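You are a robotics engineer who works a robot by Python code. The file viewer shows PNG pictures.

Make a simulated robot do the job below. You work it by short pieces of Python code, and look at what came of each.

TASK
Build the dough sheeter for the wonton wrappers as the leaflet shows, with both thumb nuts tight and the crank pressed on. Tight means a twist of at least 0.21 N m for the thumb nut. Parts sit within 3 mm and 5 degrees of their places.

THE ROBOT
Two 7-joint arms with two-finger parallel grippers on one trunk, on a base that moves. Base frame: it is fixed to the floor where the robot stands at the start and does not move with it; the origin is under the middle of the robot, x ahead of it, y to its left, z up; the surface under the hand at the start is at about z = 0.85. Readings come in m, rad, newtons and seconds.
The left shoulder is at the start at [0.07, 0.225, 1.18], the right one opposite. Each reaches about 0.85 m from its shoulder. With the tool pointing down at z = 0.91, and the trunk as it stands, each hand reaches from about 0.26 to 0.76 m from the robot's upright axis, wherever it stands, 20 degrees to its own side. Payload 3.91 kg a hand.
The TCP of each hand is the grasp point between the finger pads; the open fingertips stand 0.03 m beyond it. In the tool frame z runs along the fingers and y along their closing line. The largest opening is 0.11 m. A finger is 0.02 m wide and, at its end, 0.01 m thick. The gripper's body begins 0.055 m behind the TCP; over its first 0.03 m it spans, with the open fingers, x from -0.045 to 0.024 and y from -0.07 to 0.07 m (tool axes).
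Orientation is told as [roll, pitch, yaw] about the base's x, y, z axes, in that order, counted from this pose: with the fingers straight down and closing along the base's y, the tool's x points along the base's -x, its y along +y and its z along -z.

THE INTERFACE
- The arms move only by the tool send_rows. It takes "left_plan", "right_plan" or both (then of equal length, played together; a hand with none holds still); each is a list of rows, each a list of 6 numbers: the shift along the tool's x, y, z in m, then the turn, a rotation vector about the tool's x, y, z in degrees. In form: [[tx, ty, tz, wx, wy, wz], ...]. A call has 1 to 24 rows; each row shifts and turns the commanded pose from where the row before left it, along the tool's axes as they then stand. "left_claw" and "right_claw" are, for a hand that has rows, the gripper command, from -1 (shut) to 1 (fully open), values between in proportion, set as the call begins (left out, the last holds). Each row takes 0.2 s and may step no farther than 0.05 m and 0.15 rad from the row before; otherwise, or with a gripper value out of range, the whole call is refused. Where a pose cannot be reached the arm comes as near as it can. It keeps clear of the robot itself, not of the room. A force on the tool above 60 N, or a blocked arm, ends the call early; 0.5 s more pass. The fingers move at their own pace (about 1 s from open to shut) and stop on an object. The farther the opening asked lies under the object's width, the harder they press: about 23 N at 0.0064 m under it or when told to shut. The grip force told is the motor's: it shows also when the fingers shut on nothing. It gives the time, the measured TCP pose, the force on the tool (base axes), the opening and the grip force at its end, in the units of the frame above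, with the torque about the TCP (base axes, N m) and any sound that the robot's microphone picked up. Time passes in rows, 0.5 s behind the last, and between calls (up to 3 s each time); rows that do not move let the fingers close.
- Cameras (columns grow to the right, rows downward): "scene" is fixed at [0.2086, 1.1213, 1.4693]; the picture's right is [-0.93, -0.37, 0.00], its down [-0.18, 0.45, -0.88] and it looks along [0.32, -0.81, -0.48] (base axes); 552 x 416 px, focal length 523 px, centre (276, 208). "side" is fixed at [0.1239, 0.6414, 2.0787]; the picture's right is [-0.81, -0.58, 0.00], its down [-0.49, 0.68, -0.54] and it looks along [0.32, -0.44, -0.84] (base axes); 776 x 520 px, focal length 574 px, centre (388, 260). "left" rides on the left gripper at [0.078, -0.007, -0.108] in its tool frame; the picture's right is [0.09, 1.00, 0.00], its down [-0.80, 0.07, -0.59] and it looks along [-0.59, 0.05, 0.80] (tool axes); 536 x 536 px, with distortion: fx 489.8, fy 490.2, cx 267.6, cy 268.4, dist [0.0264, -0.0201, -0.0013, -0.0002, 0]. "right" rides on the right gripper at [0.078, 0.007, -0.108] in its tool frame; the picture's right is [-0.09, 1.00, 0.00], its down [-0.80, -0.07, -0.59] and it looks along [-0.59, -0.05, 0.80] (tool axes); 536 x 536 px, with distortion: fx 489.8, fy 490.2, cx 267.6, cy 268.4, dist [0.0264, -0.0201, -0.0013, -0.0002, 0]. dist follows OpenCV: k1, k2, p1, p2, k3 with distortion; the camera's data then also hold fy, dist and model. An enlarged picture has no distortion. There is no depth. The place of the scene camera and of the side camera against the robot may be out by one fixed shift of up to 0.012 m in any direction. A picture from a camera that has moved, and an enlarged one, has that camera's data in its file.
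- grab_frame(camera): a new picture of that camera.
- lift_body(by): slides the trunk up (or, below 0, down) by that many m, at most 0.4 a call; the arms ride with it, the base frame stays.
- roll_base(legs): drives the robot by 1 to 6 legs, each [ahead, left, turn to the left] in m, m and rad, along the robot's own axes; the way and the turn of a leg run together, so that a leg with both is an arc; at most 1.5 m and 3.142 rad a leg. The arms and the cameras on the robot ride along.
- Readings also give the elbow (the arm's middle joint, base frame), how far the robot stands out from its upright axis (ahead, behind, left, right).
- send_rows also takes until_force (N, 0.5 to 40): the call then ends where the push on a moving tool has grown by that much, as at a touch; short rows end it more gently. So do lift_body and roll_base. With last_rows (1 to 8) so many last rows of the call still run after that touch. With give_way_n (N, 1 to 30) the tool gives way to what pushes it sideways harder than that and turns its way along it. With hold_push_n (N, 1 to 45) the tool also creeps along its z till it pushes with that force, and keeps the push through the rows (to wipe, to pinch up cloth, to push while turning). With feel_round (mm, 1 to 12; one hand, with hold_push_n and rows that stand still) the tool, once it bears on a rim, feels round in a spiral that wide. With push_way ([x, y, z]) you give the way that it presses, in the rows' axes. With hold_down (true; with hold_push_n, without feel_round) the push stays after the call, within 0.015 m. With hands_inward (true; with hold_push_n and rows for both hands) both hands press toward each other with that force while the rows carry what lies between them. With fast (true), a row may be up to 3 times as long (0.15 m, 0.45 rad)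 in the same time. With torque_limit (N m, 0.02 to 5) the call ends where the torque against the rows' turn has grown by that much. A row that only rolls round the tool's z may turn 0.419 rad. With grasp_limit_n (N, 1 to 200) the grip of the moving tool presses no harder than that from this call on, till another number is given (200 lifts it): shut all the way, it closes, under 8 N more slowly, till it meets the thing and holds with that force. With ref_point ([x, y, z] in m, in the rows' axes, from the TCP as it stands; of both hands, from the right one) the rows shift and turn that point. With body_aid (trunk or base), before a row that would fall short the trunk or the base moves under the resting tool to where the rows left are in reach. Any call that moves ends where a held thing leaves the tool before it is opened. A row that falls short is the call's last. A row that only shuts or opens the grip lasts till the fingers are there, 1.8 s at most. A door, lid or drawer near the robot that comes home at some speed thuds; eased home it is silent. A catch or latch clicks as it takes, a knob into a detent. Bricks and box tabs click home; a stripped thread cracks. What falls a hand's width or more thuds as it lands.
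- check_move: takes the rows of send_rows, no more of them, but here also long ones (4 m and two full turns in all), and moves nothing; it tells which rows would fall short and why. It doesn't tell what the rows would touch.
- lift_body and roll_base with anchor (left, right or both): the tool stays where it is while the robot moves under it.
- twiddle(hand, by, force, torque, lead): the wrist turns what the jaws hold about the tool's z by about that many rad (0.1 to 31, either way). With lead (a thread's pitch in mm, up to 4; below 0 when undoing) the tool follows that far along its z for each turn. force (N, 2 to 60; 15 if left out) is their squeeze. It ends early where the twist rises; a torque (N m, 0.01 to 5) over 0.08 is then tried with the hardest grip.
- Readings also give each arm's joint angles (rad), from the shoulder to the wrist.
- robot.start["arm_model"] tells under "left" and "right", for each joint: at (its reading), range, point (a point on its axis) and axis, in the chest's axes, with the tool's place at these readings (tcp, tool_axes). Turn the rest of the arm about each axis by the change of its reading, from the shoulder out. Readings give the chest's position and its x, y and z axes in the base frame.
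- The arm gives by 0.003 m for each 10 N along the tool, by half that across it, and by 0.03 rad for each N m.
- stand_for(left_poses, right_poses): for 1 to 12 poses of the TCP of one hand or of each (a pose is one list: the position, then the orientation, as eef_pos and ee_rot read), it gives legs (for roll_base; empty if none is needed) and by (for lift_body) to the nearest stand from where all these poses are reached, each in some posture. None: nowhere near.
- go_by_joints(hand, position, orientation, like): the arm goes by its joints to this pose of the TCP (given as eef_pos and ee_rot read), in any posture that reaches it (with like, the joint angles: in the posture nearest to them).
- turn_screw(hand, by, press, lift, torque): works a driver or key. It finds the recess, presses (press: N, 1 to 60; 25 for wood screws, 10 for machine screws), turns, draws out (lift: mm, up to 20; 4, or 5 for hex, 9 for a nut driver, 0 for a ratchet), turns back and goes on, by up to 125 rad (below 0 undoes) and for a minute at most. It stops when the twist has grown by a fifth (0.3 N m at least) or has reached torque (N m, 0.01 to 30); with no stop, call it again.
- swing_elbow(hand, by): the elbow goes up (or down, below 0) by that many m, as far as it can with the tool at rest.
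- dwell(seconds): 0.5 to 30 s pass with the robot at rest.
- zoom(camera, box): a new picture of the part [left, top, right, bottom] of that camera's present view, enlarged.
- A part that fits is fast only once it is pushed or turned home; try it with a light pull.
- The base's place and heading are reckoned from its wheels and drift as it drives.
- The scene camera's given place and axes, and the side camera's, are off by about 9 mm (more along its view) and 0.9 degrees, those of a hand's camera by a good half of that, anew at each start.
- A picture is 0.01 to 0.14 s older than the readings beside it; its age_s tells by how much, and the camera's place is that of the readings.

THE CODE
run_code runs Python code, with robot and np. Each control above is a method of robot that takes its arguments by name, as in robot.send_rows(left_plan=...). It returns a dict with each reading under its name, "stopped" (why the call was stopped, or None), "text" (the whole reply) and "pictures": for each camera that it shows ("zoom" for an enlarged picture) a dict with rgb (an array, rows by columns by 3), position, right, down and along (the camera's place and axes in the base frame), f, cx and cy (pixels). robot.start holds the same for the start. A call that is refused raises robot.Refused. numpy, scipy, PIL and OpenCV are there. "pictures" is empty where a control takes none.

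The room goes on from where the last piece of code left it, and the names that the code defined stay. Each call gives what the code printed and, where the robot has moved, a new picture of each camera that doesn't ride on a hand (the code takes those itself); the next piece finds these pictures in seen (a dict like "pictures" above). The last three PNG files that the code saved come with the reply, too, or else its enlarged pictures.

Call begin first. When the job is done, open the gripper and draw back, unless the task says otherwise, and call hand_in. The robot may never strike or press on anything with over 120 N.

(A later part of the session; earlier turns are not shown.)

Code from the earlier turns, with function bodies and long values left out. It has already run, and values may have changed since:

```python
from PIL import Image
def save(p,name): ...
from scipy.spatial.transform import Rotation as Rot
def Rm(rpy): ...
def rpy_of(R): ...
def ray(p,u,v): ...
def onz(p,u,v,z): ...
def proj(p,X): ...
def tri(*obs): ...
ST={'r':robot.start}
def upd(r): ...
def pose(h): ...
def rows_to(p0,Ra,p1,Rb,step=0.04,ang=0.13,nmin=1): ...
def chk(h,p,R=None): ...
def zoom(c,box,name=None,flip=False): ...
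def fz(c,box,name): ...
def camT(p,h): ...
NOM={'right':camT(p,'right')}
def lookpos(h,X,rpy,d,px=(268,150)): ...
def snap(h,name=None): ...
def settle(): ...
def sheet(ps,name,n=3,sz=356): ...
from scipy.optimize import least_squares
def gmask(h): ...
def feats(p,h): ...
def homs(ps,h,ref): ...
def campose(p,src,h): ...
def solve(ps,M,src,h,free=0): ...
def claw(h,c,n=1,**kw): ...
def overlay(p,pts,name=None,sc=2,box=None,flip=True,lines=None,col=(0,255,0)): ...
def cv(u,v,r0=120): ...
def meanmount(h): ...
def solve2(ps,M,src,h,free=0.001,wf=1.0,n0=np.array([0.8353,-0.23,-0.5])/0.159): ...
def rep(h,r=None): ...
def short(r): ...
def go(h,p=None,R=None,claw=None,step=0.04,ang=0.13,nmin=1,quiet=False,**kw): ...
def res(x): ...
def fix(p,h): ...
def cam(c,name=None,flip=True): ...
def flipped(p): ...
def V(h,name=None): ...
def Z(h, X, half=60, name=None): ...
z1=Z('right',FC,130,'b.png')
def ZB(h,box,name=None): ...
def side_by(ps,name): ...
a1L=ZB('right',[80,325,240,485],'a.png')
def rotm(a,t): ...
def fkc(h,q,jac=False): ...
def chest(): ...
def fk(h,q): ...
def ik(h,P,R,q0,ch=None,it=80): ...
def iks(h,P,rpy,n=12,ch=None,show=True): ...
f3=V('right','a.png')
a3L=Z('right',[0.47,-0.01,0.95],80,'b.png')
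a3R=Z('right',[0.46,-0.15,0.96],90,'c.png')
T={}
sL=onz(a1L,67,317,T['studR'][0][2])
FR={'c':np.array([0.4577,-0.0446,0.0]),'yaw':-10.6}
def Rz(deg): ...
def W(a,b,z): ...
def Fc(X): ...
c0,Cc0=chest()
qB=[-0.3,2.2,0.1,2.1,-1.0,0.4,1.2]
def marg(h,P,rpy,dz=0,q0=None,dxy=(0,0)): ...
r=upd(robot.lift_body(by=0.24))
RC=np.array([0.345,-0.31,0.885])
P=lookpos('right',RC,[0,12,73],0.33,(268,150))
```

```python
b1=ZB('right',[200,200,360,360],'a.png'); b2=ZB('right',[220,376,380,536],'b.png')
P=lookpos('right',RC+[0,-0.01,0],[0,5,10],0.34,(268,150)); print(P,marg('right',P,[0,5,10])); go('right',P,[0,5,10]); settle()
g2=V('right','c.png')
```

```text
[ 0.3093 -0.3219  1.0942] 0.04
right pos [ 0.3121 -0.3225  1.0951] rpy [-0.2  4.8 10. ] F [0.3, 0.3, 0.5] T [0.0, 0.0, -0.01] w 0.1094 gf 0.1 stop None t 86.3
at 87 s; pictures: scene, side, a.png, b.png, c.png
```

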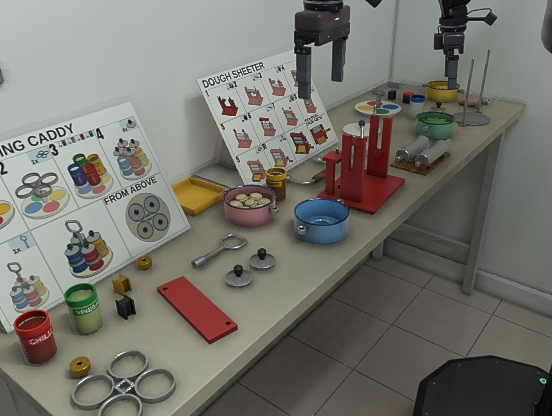

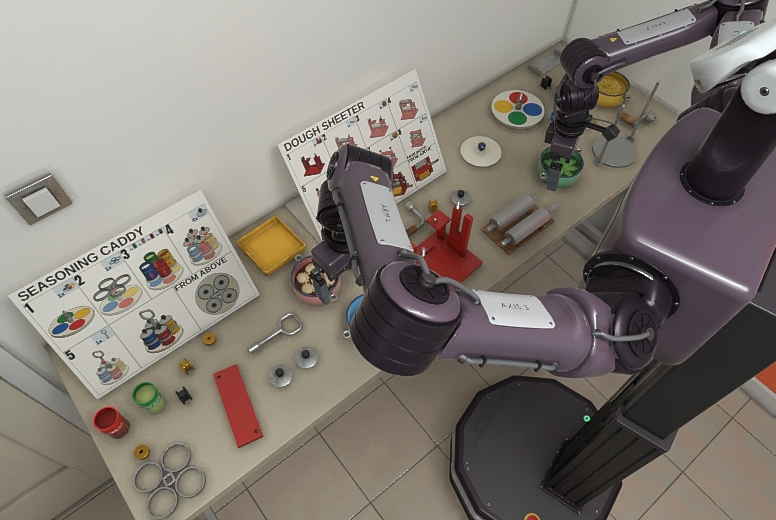

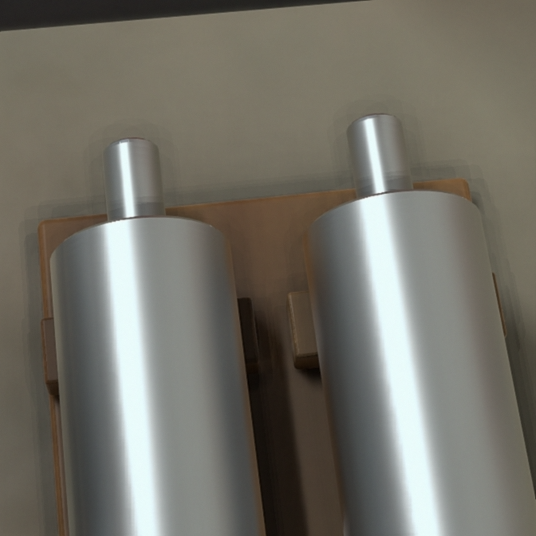

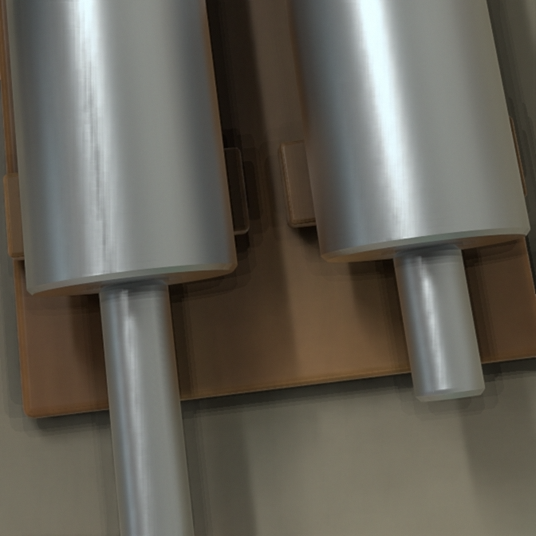

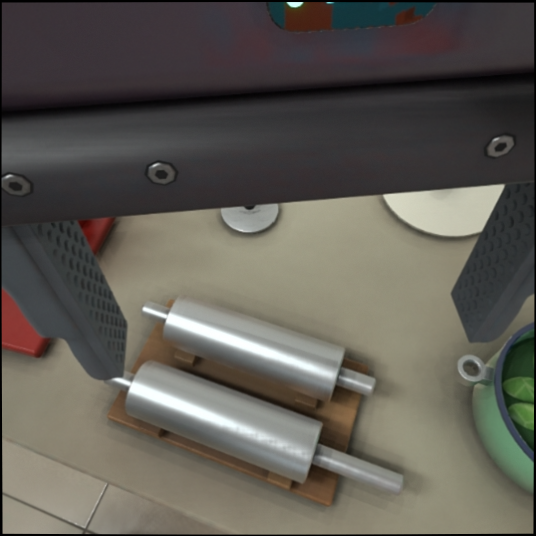

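```python
b3=ZB('right',[90,280,250,440],'a.png'); b4=ZB('right',[265,335,425,495],'b.png')
```

```text
at 87 s; pictures: a.png, b.png
```

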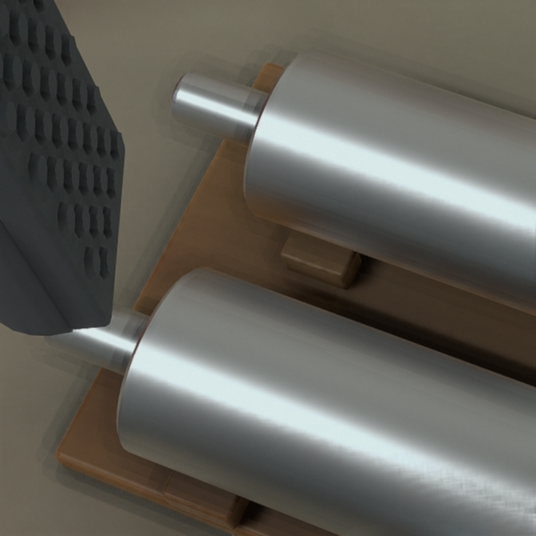

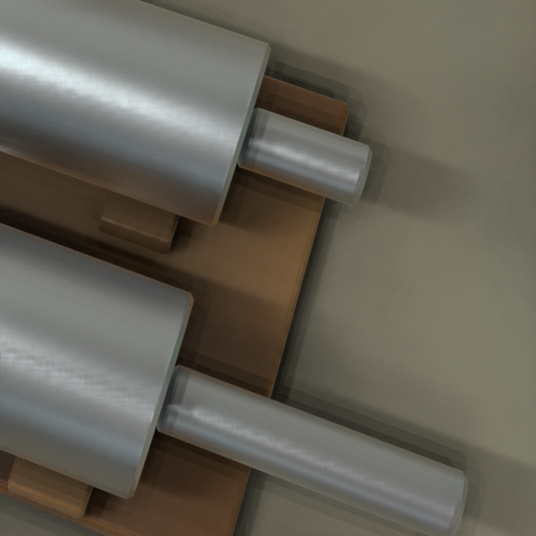

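```python
def line_dist(o,d,c,a):
    n=np.cross(d,a); return abs((c-o)@n)/np.linalg.norm(n)
def circ(c,a,r,n=48):
    a=np.array(a,float); e1=np.cross(a,[0,0,1.]) if abs(a[2])<0.9 else np.cross(a,[1.,0,0]); e1/=np.linalg.norm(e1); e2=np.cross(a,e1)
    t=np.linspace(0,2*np.pi,n+1); return np.array(c)+r*(np.outer(np.cos(t),e1)+np.outer(np.sin(t),e2))
def circ_dist(o,d,c,a,r):
    Q=circ(c,a,r,720)-o; return np.min(np.linalg.norm(Q-np.outer(Q@d,d),axis=1))
def poly(Q): return [(Q[i],Q[i+1]) for i in range(len(Q)-1)]
def fitroll(body,shaft,endL,endR,x0):
    def res(x):
        c=x[:3]; a=Rz(x[3])@[0,1,0]; R_,r_,hl=x[4:7]; rr=[]
        rr+=[line_dist(*ray(*o),c,a)-R_ for o in body]+[line_dist(*ray(*o),c,a)-r_ for o in shaft]
        rr+=[circ_dist(*ray(*o),c+a*hl,a,R_-0.0005) for o in endL]+[circ_dist(*ray(*o),c-a*hl,a,R_-0.0005) for o in endR]
        return np.array(rr)*1000
    s=least_squares(res,x0,diff_step=None,x_scale=[.001,.001,.001,1,.001,.001,.001],loss='soft_l1',f_scale=0.3); print(s.x,s.fun.round(1)); return s.x
rA=fitroll([(b1,51,270),(b1,68,520),(b1,229,245),(b1,264,520),(b2,8,20),(b2,27,285),(b2,207,20),(b2,236,265),(b3,215,269),(b3,520,381),(b3,130,452),(b3,320,530),(b4,10,227),(b4,185,289),(b4,10,455),(b4,125,496)],
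 [(b1,105,160),(b1,108,210),(b1,160,155),(b1,165,210),(b2,100,300),(b2,120,520),(b2,169,300),(b2,192,520),(b4,190,369),(b4,455,466),(b4,170,437)],
 [(b1,140,217),(b1,90,227),(b1,200,221),(b3,135,345),(b3,118,420),(b3,170,290)],[(b2,130,271),(b4,192,300),(b4,135,492)],[0.33,-0.3,0.882,-14,0.02,0.006,0.062])
rB=fitroll([(b1,310,240),(b1,345,520),(b1,484,220),(b1,533,480),(b2,292,20),(b2,320,250),(b2,492,20),(b2,528,228),(b3,310,55),(b3,520,114),(b3,260,218),(b3,520,310),(b4,160,3),(b4,262,40),(b4,10,153),(b4,208,222)],
 [(b1,348,140),(b1,357,190),(b1,403,130),(b1,411,185),(b2,395,265),(b2,415,390),(b2,463,260),(b2,483,385),(b4,270,111),(b4,362,143),(b4,250,169),(b4,345,203),(b3,200,74),(b3,255,91)],
 [(b1,395,192),(b1,345,203),(b1,455,195),(b3,254,130),(b3,244,190),(b3,280,75)],[(b2,425,241),(b4,270,50),(b4,218,218)],[0.385,-0.31,0.882,-14,0.02,0.006,0.062])
def rollwire(x,ext=(0.025,0.025)):
    c=x[:3]; a=Rz(x[3])@[0,1,0]; L=[]
    for s,r_ in ((x[6],x[4]),(-x[6],x[4]),(x[6]+ext[0],x[5]),(-x[6]-ext[1],x[5])): L+=poly(circ(c+a*s,a,r_))
    return L
L=rollwire(rA,(0.022,0.06))+rollwire(rB,(0.022,0.022))
Image.fromarray(np.hstack([overlay(p,[],sc=1,flip=False,lines=L) for p in (b1,b2)])).save('a.png')
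Image.fromarray(np.hstack([overlay(p,[],sc=1,flip=False,lines=L) for p in (b3,b4)])).save('b.png')
```

```text
[  0.3273  -0.2828   0.8858 -16.0728   0.0196   0.0063   0.0624] [-0.1  0.1 -0.3 -0.  -0.1 -0.1 -0.1 -0.3  0.1  0.1  0.1  0.5 -0.1  0.4  0.3 -0.4 -0.5 -0.1  0.1 -0.1  0.1 -0.  -0.1 -0.1  0.   0.5  0.2  0.4  0.3  0.2  0.7
  0.1  0.3  0.2  0.1  0.3]
[  0.3804  -0.2981   0.8851 -15.9401   0.0195   0.0062   0.0627] [-1.6 -0.3  0.5  0.1 -0.5  0.5  0.2 -0.7 -2.   0.3  0.3  0.1  1.   0.4 -0.1 -0.4  0.1 -0.1  0.1 -0.3  0.4  0.4 -0.2 -0.5  0.3  0.2 -0.   0.1 -0.5 -0.1  0.6
  0.3  0.6  0.4  0.3  0.4  0.3  0.1  0.1]
at 87 s; pictures: a.png, b.png
```

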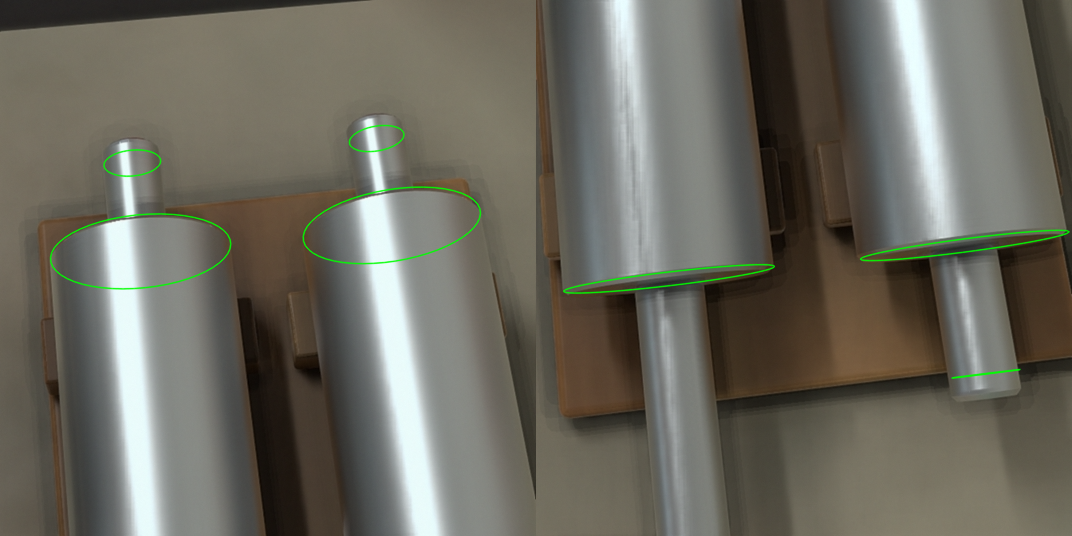

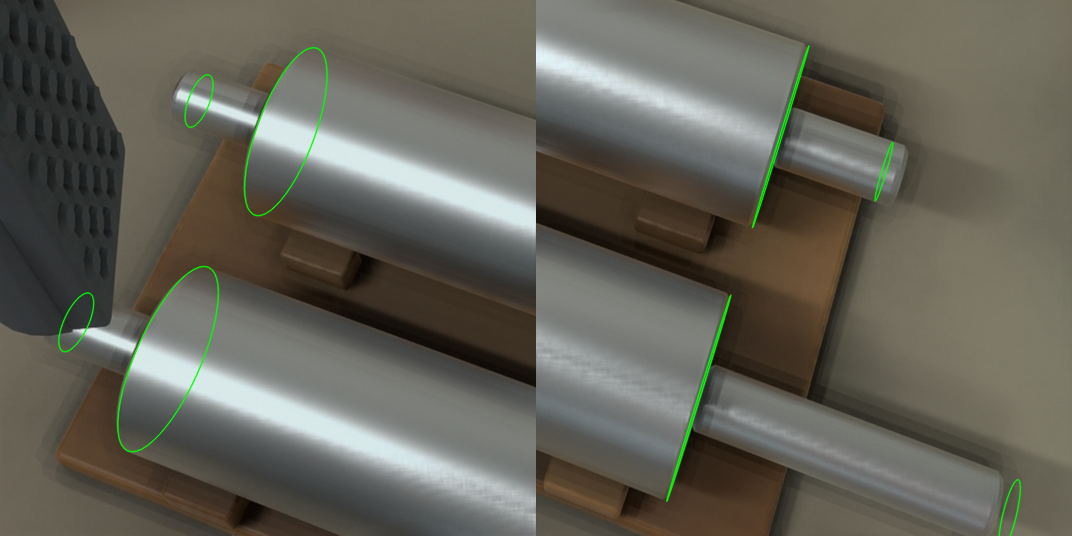

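```python
def cw(w): return float(np.clip(w/0.055-1,-1,1))
def fine(h,p,R,n=2,tol=0.0006):
    for i in range(n):
        P,Rc=pose(h); Rt=np.array(R) if np.array(R).shape==(3,3) else Rm(np.radians(R))
        if np.linalg.norm(P-np.array(p))<tol and np.linalg.norm(Rot.from_matrix(Rc.T@Rt).as_rotvec())<0.004: break
        go(h,p,R,quiet=True)
    rep(h)
def tcp_cam(h):
    p=cam(h); C,o=p['raw']; Cn,tn=NOM[h]; R=C@Cn.T; return o-R@tn,R
def tcp_best(h):
    P1,R1=pose(h); P2,R2=tcp_cam(h)
    return (P1*0.4+P2*0.6),Rot.from_matrix(np.array([R1,R2])).mean([0.3,0.7]).as_matrix()
A=np.array([0.3273,-0.2828,0.8855])
go('right',A+[0,0,0.09],[0,0,74],claw=cw(0.046)); settle()
print(tcp_cam('right')[0],pose('right')[0])
V('right','a.png')
zoom('scene',[380,40,500,160],'b.png')
zoom('side',[490,120,640,240],'c.png')
```

```text
right pos [ 0.3276 -0.2825  0.976 ] rpy [ 0.   0.2 74. ] F [0.5, 0.5, -0.2] T [-0.02, -0.04, -0.01] w 0.0463 gf 0.0 stop None t 89.2
[ 0.3288 -0.2811  0.9772] [ 0.3281 -0.2813  0.9744]
at 90 s; pictures: scene, side, a.png, b.png, c.png
```

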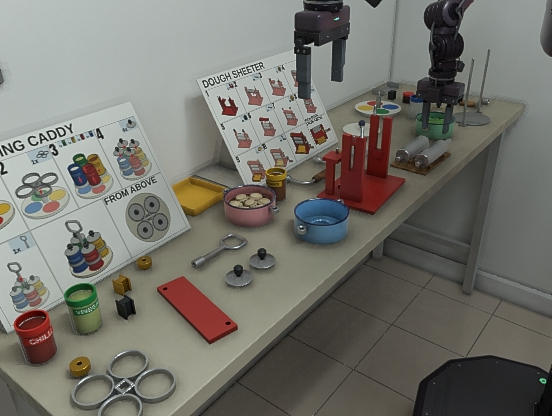

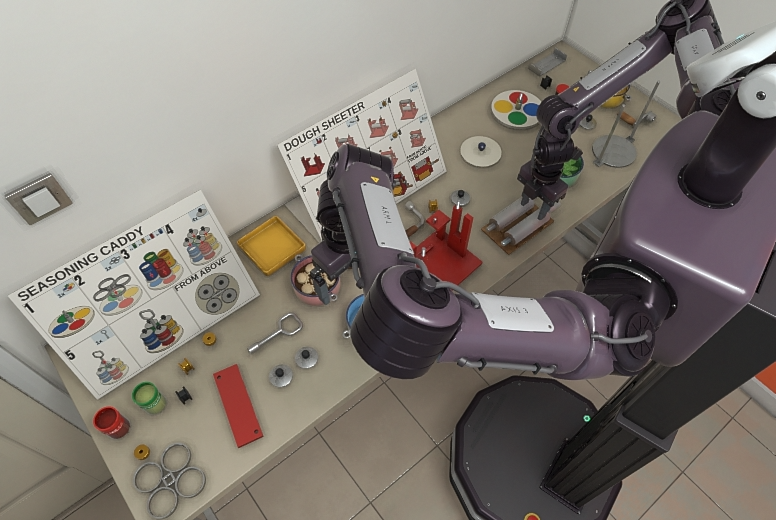

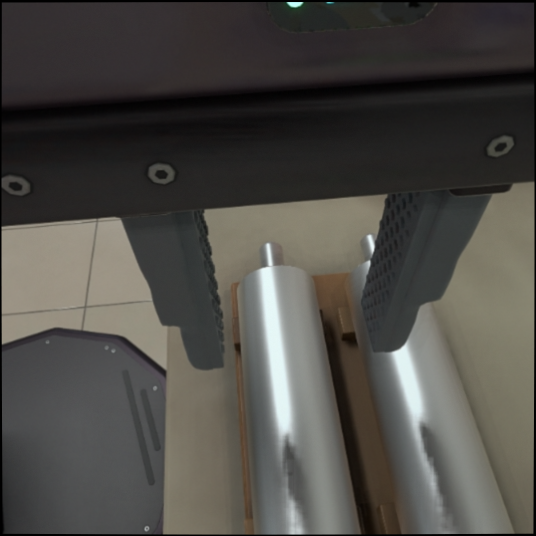

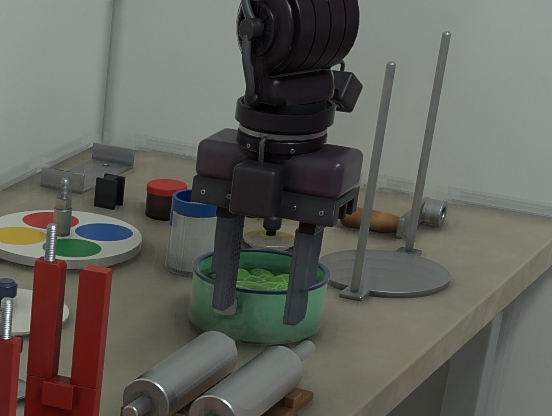

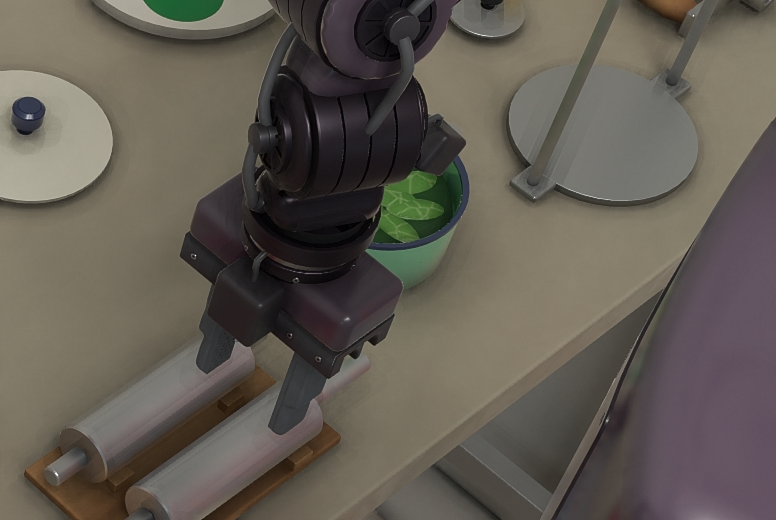

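```python
EST={}
def meas(h):
    P1,R1=pose(h); P2,R2=tcp_cam(h)
    return (P1*0.4+P2*0.6),Rot.from_matrix(np.array([R1,R2])).mean([0.3,0.7]).as_matrix()
def est(h):
    if h not in EST: EST[h]=meas(h)
    return EST[h]
def fuse(h,pred=None,w=0.5):
    Pm,Rm_=meas(h)
    if pred is not None and np.linalg.norm(pred[0]-Pm)<0.0025:
        EST[h]=(pred[0]*w+Pm*(1-w),Rot.from_matrix(np.array([pred[1],Rm_])).mean([0.3,0.7]).as_matrix())
    else: EST[h]=(Pm,Rm_)
def asR(R): return np.array(R) if np.array(R).shape==(3,3) else Rm(np.radians(R))
def rep(h,r=None):
    r=r or ST['r']; P,R=est(h)
    print(h,'pos',P,'rpy',np.degrees(rpy_of(R)).round(1),'F',r.get(h+'_mean force',r[h+'_force']),'T',r[h+'_wrist_torque'],'w',r[h+'_grip_width'],'gf',r[h+'_grip_force'],'stop',r.get('stopped'),'t',r.get('time'))
    known=('time','left_','right_','trunk travel','robot x','stands out','chest ','left joints allow','right joints allow')
    for l in r['text'].split('\n'):
        if l.strip() and not l.startswith(known): print('   !!',l)
def go(h,p=None,R=None,claw=None,step=0.04,ang=0.13,nmin=1,quiet=False,hold=1,**kw):
    p0,Ra=est(h)
    p=p0 if p is None else np.array(p,float)
    R=Ra if R is None else asR(R)
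    rows=rows_to(p0,Ra,p,R,step,ang,nmin)+[[0]*6]*hold
    while rows:
        a={h+'_plan':rows[:24]}; rows=rows[24:]
        if claw is not None: a[h+'_claw']=claw
        r=upd(robot.send_rows(**a,**kw))
        if r['stopped'] or short(r): break
    bad=r['stopped'] or short(r)
    fuse(h,None if bad else (p,R))
    if not quiet or bad or 'sound' in r['text']: rep(h,r)
    return r
def ok(r): return not(r['stopped'] or short(r))
def dgo(h,d,**kw): return go(h,est(h)[0]+np.array(d,float),**kw)
def claw(h,c,n=1,**kw):
    r=upd(robot.send_rows(**{h+'_plan':[[0]*6]*n,h+'_claw':c},**kw)); fuse(h,EST.get(h)); rep(h,r); return r
def force(h,s=1.0):
    r=upd(robot.dwell(seconds=s)); print(h,'mean F',r[h+'_mean force'],'T',r[h+'_wrist_torque'],'w',r[h+'_grip_width']); return np.array(r[h+'_mean force'])
RA=[0,0,74]
go('right',A+[0,0,0.058],RA); go('right',A+[0,0,0.056],RA)
r=go('right',A+[0,0,0.019],RA,step=0.005,until_force=4)
V('right','a.png')
```

```text
right pos [ 0.3269 -0.2831  0.944 ] rpy [ 0.1  0.1 74. ] F [0.3, 0.0, 0.4] T [-0.02, 0.0, 0.02] w 0.0463 gf 0.0 stop None t 90.5
right pos [ 0.3269 -0.2833  0.9414] rpy [-0.2 -0.2 74. ] F [0.4, 1.4, -0.1] T [-0.01, -0.03, -0.02] w 0.0463 gf 0.0 stop None t 91.2
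right pos [ 0.3274 -0.2824  0.9039] rpy [ 0.1  0.1 74. ] F [0.4, -0.2, 0.2] T [-0.01, 0.0, 0.04] w 0.0463 gf 0.1 stop None t 93.4
at 93 s; pictures: scene, side, a.png
```

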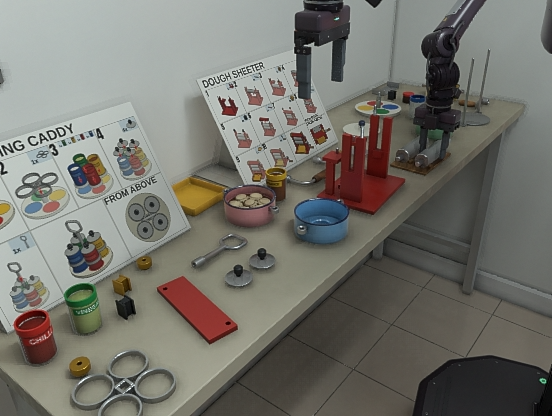

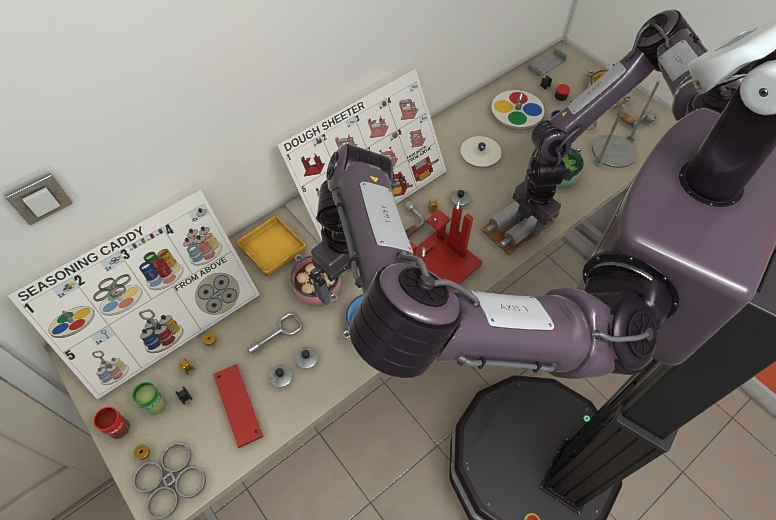

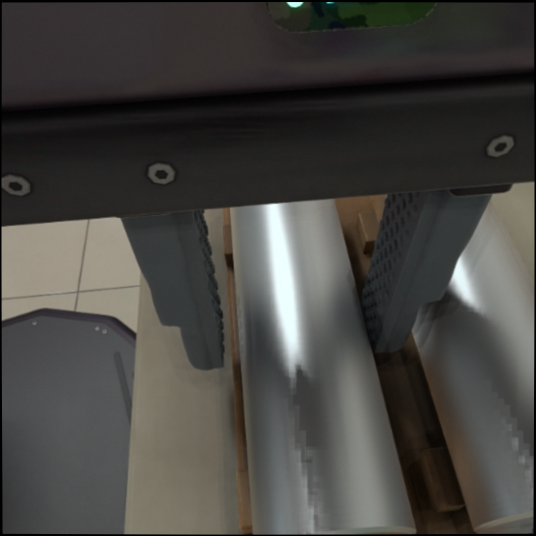

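```python
F0=force('right')
claw('right',-1,1)
force('right')
Pg,Rg=est('right')
dgo('right',[0,0,0.03],step=0.006); F1=force('right')
V('right','a.png'); zoom('scene',[370,100,490,190],'b.png')
```

```text
right mean F [-0.06, 0.04, 0.06] T [0.0, 0.02, 0.02] w 0.0463
right pos [ 0.3276 -0.2824  0.9045] rpy [ 0.  0. 74.] F [0.69, -0.62, 0.69] T [-0.12, 0.05, -0.02] w 0.0395 gf 22.4 stop None t 95.3
right mean F [0.91, -0.72, 1.64] T [-0.04, 0.03, -0.03] w 0.0395
right pos [ 0.3274 -0.2824  0.9346] rpy [-0. -0. 74.] F [0.2, -0.1, -6.7] T [0.03, 0.01, -0.01] w 0.0395 gf 22.4 stop None t 97.8
right mean F [0.16, -0.17, -6.22] T [0.02, 0.01, 0.0] w 0.0395
at 99 s; pictures: scene, side, a.png, b.png
```

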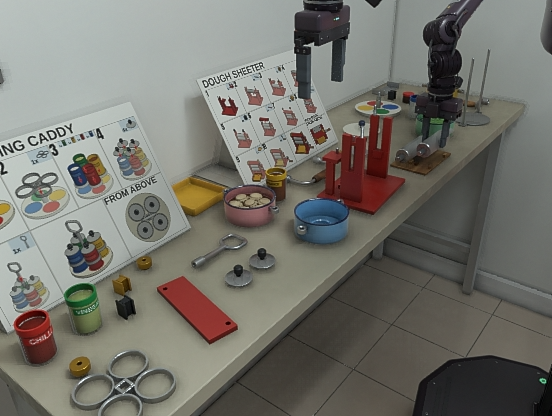

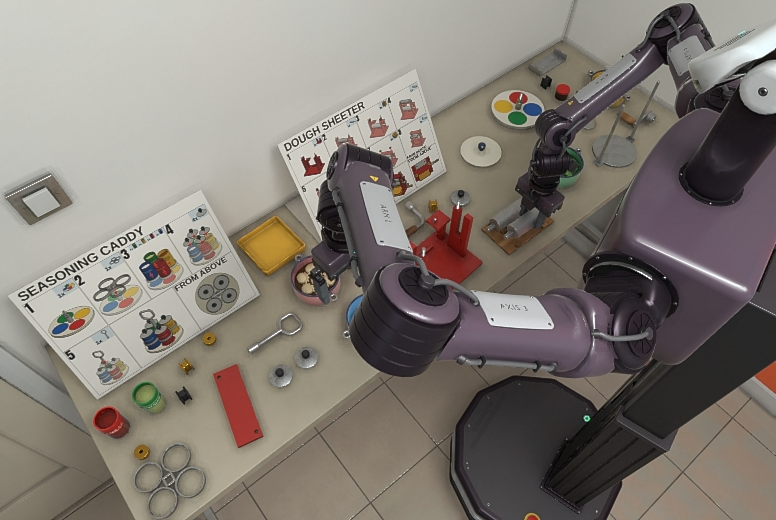

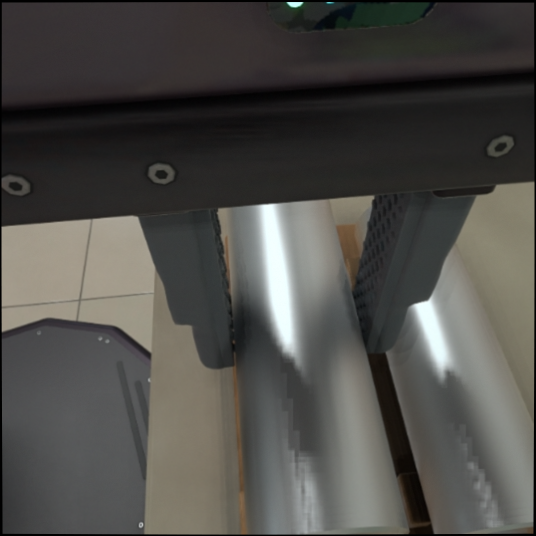

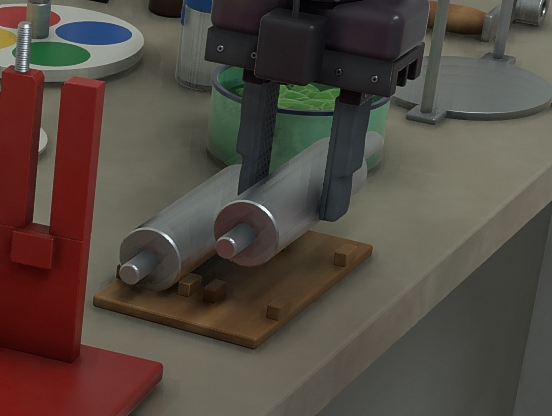

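```python
dgo('right',[0,0,0.18],step=0.025)
RF=[0,0,FR['yaw']+90]
go('right',W(0,0,1.115),RF,step=0.025)
rl=[0,-10,FR['yaw']-90]
P=lookpos('left',W(0,0.076,1.03),rl,0.26,(268,170)); print(P,Fc(P),marg('left',P,rl)); chk('left',P,rl)
```

```text
right pos [ 0.3271 -0.2831  1.1149] rpy [ 0.1 -0.1 74. ] F [2.0, -0.1, -6.0] T [0.01, 0.01, 0.03] w 0.0395 gf 22.8 stop None t 101.1
right pos [ 0.4572 -0.0484  1.1169] rpy [ 0.1  0.1 79.1] F [0.3, 0.5, 0.4] T [0.01, 0.05, 0.01] w 0.0001 gf 17.8 stop stopped in row 12 (right hand): the held thing left the tool; the commanded pose is now the measured one t 104.0
   !! heard: thud
   !! stopped in row 12 (right hand): the held thing left the tool; the commanded pose is now the measured one
[0.4786 0.0833 1.1499] [-0.003   0.1296  1.1499] 0.39
every row is in reach
at 104 s; pictures: scene, side
```

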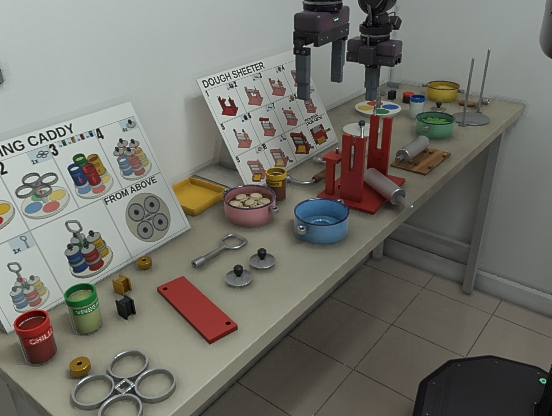

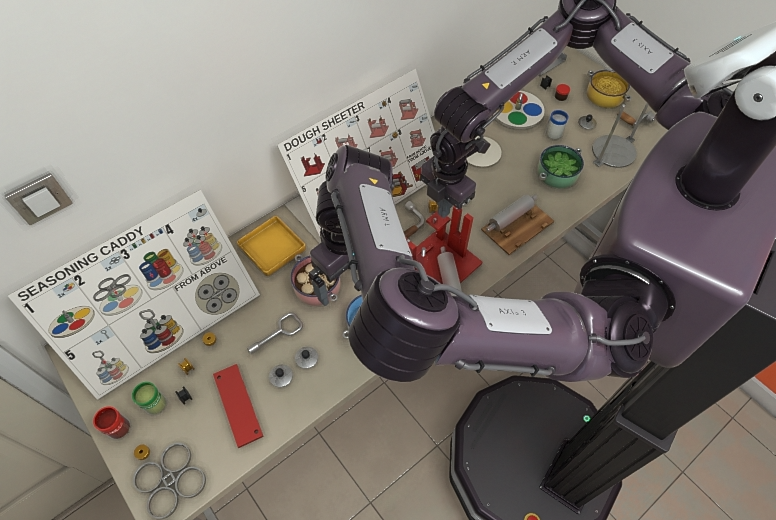

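```python
zoom('scene',[310,110,450,230],'a.png')
zoom('side',[390,190,530,300],'b.png')
V('right','c.png')
```

```text
at 105 s; pictures: a.png, b.png, c.png
```

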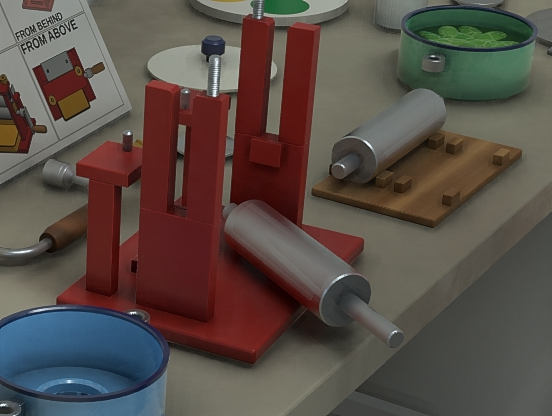

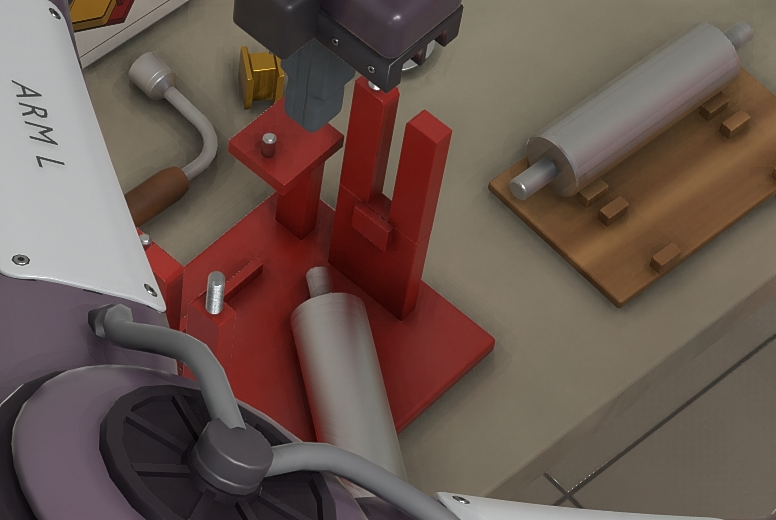

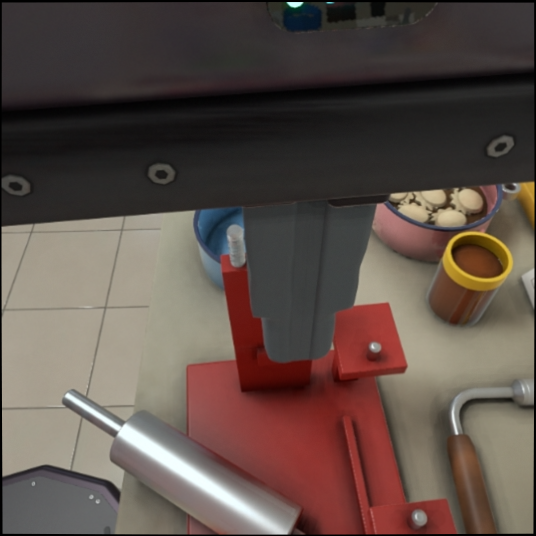

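```python
def box(a0,a1,b0,b1,z0,z1,f=None):
    f=f or W
    Q=[[f(a,b,z) for a,b in ((a0,b0),(a1,b0),(a1,b1),(a0,b1),(a0,b0))] for z in (z0,z1)]
    return poly(Q[0])+poly(Q[1])+[(Q[0][i],Q[1][i]) for i in range(4)]
def framewire(full=True):
    L=[]
    for s in (1,-1):
        L+=poly(circ(W(-s*0.0179,s*0.0763,1.05),[0,0,1],0.003,16))+poly(circ(W(0.0561,s*0.045,0.973),[0,0,1],0.002,16))
        if full:
            L+=box(0.007,0.027,s*0.070,s*0.0825,0.938,1.025)+box(-0.007,-0.027,s*0.070,s*0.0825,0.938,1.025)+box(0.037,0.076,s*0.0366,s*0.0823,0.958,0.958)
    L+=box(-0.0685,0.08,-0.098,0.098,0.865,0.865)
    return L
def ov(p,L,name=None,pts=[],sc=1): return overlay(p,pts,name,sc=sc,flip=False,lines=L)
go('right',W(-0.03,-0.03,1.17),[0,8,FR['yaw']+90],claw=1)
h1=V('right'); ov(h1,framewire(),'a.png',sc=2)
```

```text
right pos [ 0.4227 -0.0685  1.1699] rpy [-0.1  8.1 79.5] F [0.2, -0.9, -0.1] T [0.06, 0.01, 0.01] w 0.0936 gf 1.2 stop None t 105.9
at 106 s; pictures: scene, side, a.png
```

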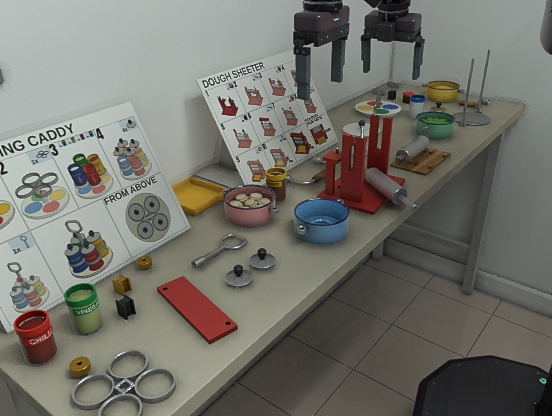

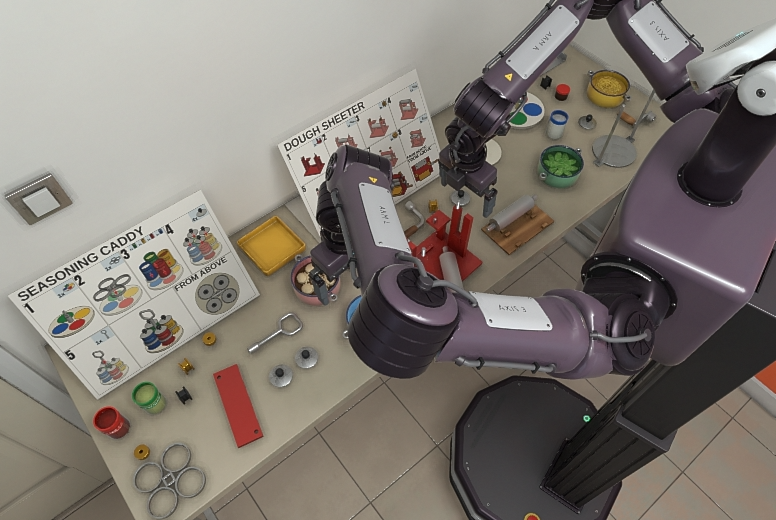

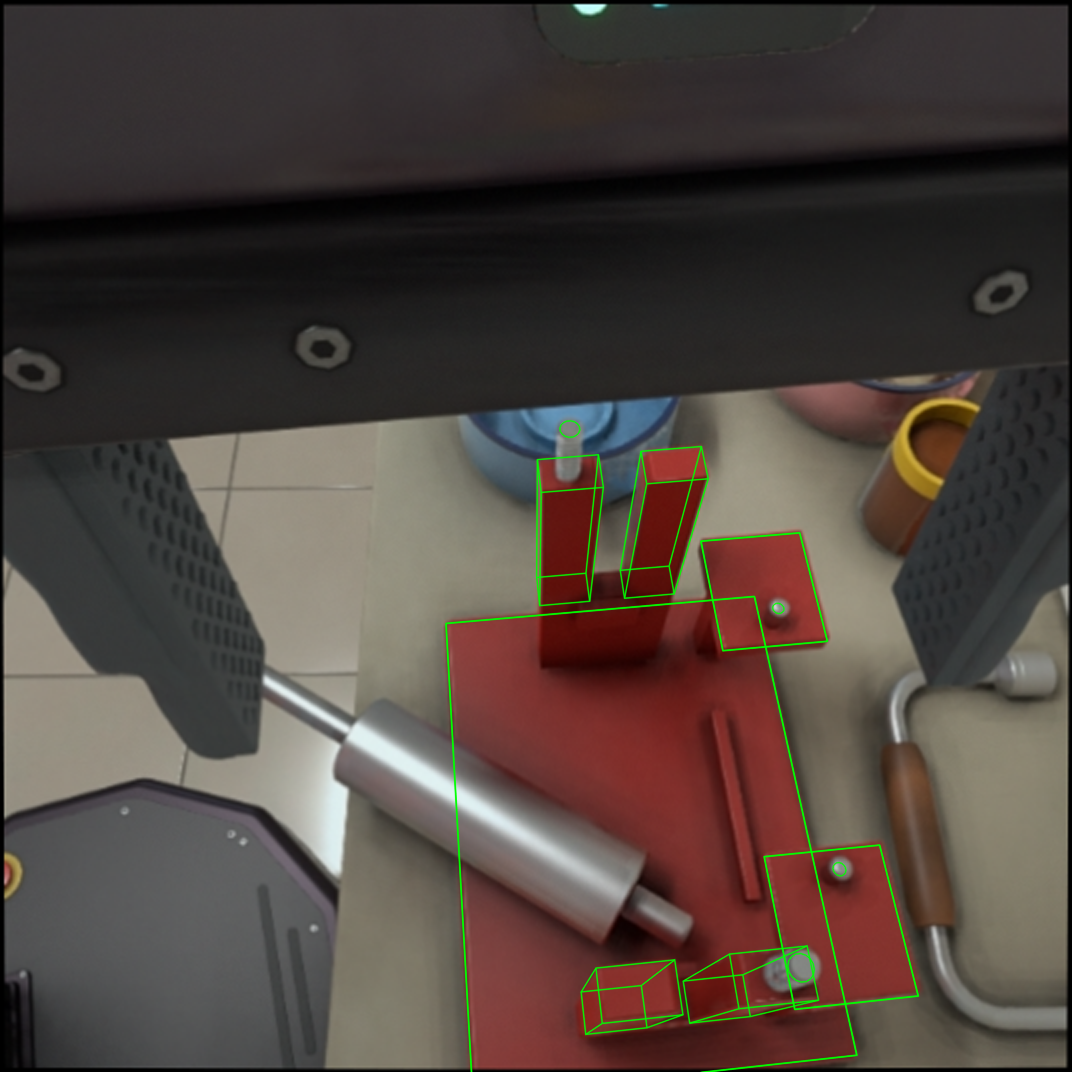

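```python
k1=ZB('right',[120,290,360,530],'a.png')
ks=zoom('scene',[310,110,450,230],'b.png')
```

```text
at 106 s; pictures: a.png, b.png
```

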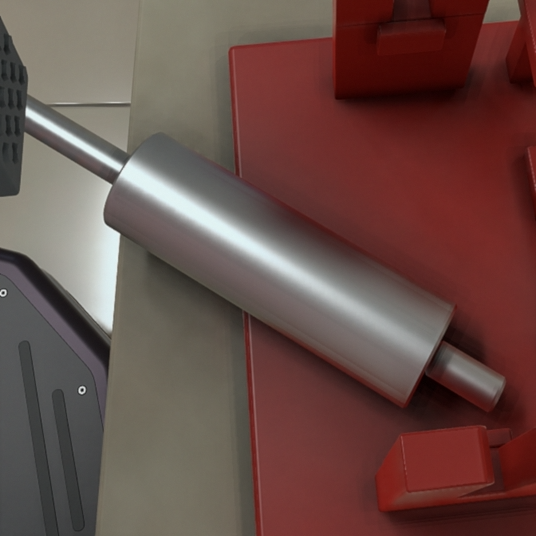

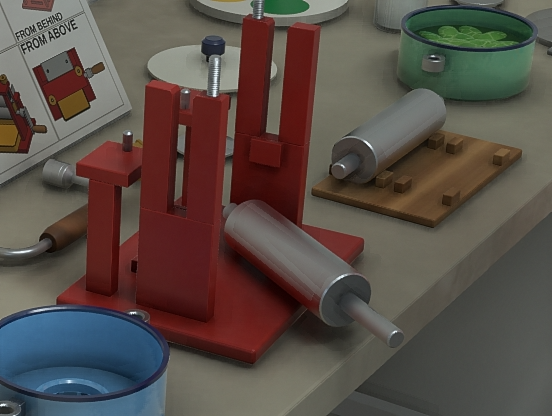

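```python
def fitroll2(body,shaft,endS,endL,x0):
    def res(x):
        c=x[:3]; a=Rz(x[3])@[0,np.cos(np.radians(x[4])),np.sin(np.radians(x[4]))]; R_,r_,hl=0.0197,0.0063,0.0625; rr=[]
        rr+=[line_dist(*ray(*o),c,a)-R_ for o in body]+[line_dist(*ray(*o),c,a)-r_ for o in shaft]
        rr+=[circ_dist(*ray(*o),c+a*hl,a,R_-0.0005) for o in endS]+[circ_dist(*ray(*o),c-a*hl,a,R_-0.0005) for o in endL]
        return np.r_[np.array(rr)*1000,(x[2]-0.8847)*300]
    s=least_squares(res,x0,x_scale=[.001,.001,.001,1,1],loss='soft_l1',f_scale=0.3); print(s.x,s.fun.round(1)); return s.x
print(onz(k1,275,268,0.885),onz(k1,495,393,0.885))
xr=fitroll2([(k1,170,137),(k1,300,212),(k1,450,302),(k1,110,229),(k1,250,316),(k1,400,406)],[(k1,35,97),(k1,125,152),(k1,30,135),(k1,108,181),(k1,450,342),(k1,500,373),(k1,430,377),(k1,482,409)],[(k1,455,312),(k1,408,400)],[(k1,118,178),(k1,104,212),(k1,140,148)],[0.40,-0.05,0.885,-125,0])
print(Fc(xr[:3]))
a=Rz(xr[3])@[0,1,0]
for s_ in (0.0875,0.0625,-0.0625,-0.119): print(Fc(xr[:3]+a*s_))
for y in (xr[3]+90,xr[3]+270): print(y,marg('right',xr[:3]+[0,0,0.02],[0,0,y]),marg('right',xr[:3]+[0,0,0.2],[0,0,y]))
```

```text
[ 0.4033 -0.0339  0.885 ] [ 0.466  -0.0964  0.885 ]
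[   0.4045   -0.0334    0.8886 -135.7621   -3.5842] [-0.3  0.2 -0.3  0.4  0.7  0.1  0.4 -0.  -0.  -0.4  1.2  0.8 -0.   0.1  0.5  0.1  0.3  0.1  0.1  1.2]
[-0.0544  0.0012  0.8886]
[ 0.0172 -0.0492  0.8886]
[-0.0033 -0.0348  0.8886]
[-0.1055  0.0372  0.8886]
[-0.1516  0.0697  0.8886]
-45.76211176418107 -0.01 -0.283
134.23788823581893 0.4 0.38
at 106 s; pictures: none, as the robot has not moved
```

```python
def turn(h,dyaw,p=None,ang=0.3,**kw):
    # turn about the base z by dyaw (deg), any size, in pieces under 100 deg
    n=int(np.ceil(abs(dyaw)/100)); P0,R0_=est(h); p=P0 if p is None else np.array(p,float)
    for i in range(1,n+1):
        r=go(h,P0+(p-P0)*i/n,Rz(dyaw*i/n)@R0_,ang=min(ang,0.14),quiet=(i<n),hold=0,**kw)
        if not ok(r): break
    return r
go('right',[0.44,-0.07,1.17],[0,0,80])
turn('right',234.2,[0.41,-0.04,1.15]); print(ST['r']['right_joint angles'])
settle(); k2=V('right','a.png')
```

```text
right pos [ 0.4403 -0.0706  1.1703] rpy [-0.   0.  79.9] F [1.0, -0.7, -0.4] T [0.03, 0.03, -0.01] w 0.1099 gf 0.0 stop None t 106.8
right pos [ 0.4107 -0.0407  1.1502] rpy [ -0.1   0.  -45.7] F [-0.4, 0.5, -0.6] T [0.01, 0.01, -0.01] w 0.1099 gf 0.0 stop None t 115.5
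[2.197, 0.185, -2.272, 1.967, -0.831, 0.367, -2.217]
at 116 s; pictures: scene, side, a.png
```

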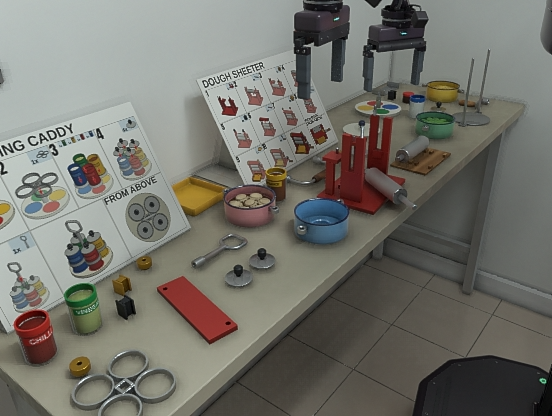

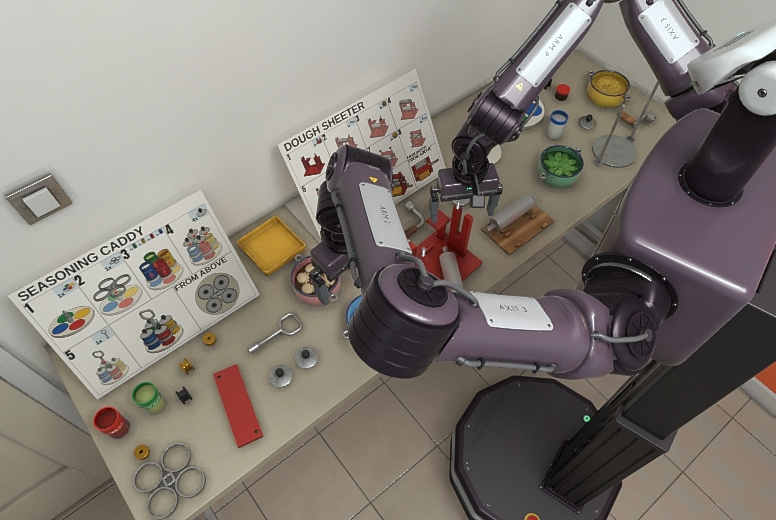

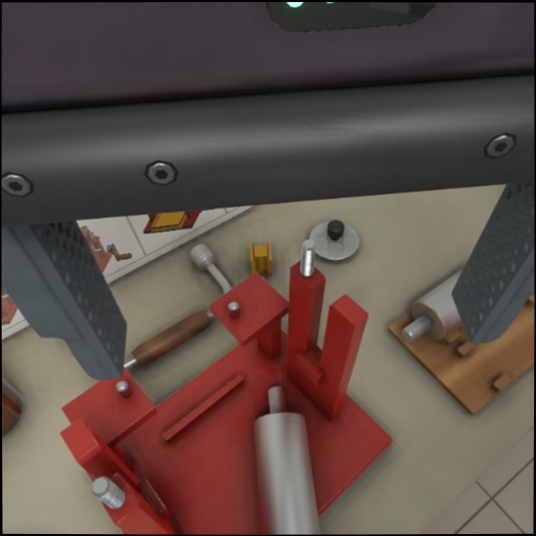

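```python
P=lookpos('right',xr[:3],[6,14,-45.8],0.36,(268,150)); print(P,Fc(P)); go('right',P,[6,14,-45.8])
k3=ZB('right',[150,240,400,490],'a.png')
def handwire(h):
    P,R=est(h); f=lambda x,y,z:P+R@np.array([x,y,z])
    return box(-0.024,0.024,-0.07,0.07,-0.055,-0.085,f)+box(-0.03,0.03,-0.07,0.07,-0.085,-0.11,f)+poly(circ(f(0,0,-0.125),R[:,2],0.045))+poly(circ(f(0,0,-0.19),R[:,2],0.05))
ps_=Z('scene',est('right')[0]+[0,0,0.06],55); ov(ps_,handwire('right'),'b.png')
```

```text
[ 0.3874 -0.0423  1.1198] [-0.0695 -0.0107  1.1198]
right pos [ 0.3872 -0.0423  1.12  ] rpy [  5.9  13.9 -45.8] F [-0.3, 0.6, -0.1] T [-0.01, 0.02, 0.04] w 0.1099 gf 0.1 stop None t 117.2
at 117 s; pictures: scene, side, a.png, b.png
```

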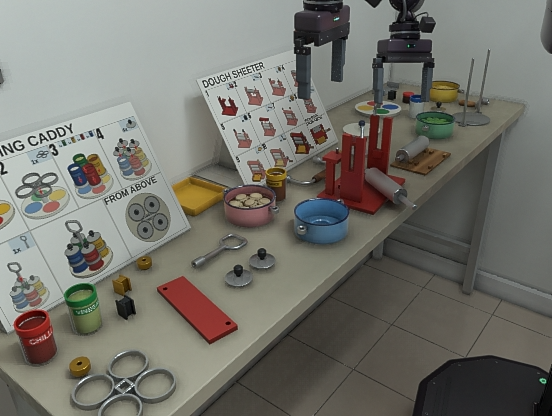

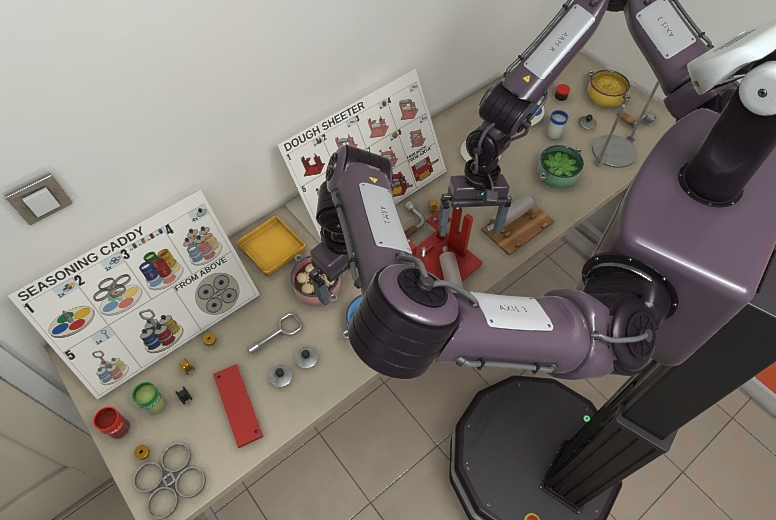

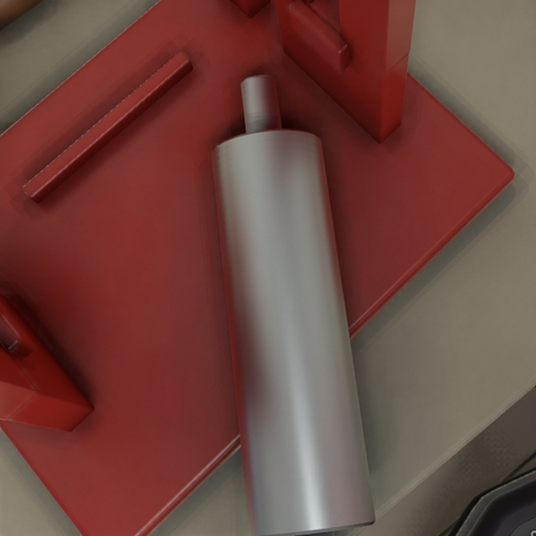

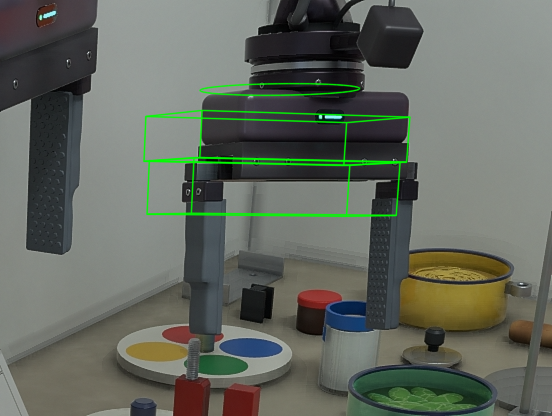

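```python
xr=fitroll2([(k1,170,137),(k1,300,212),(k1,450,302),(k1,110,229),(k1,250,316),(k1,400,406),(k3,213,160),(k3,252,520),(k3,323,150),(k3,373,510)],[(k1,35,97),(k1,125,152),(k1,30,135),(k1,108,181),(k1,450,342),(k1,500,373),(k1,430,377),(k1,482,409),(k3,241,85),(k3,246,125),(k3,276,85),(k3,281,125)],[(k1,455,312),(k1,408,400),(k3,268,130),(k3,230,138),(k3,305,132)],[(k1,118,178),(k1,104,212),(k1,140,148),(k3,320,527)],xr)
print(Fc(xr[:3]))
Rg=Rm(np.radians([-6,0,xr[3]+90]))
print('tool z in frame axes',Rz(FR['yaw']).T@Rg[:,2])
```

```text
[   0.4039   -0.0339    0.8899 -137.1642    3.1573] [ 0.2  0.6  0.   0.4  0.1 -1.1 -1.  -2.4  0.6  1.4  0.6  0.3  0.1 -0.5  1.8  1.5 -1.  -0.9 -0.3 -0.6  0.3  0.4  0.7  0.1  0.2  0.4  0.5  0.1  0.4  0.1  1.
  1.6]
[-0.0548  0.0006  0.8899]
tool z in frame axes [-0.0623 -0.084  -0.9945]
at 117 s; pictures: none, as the robot has not moved
```

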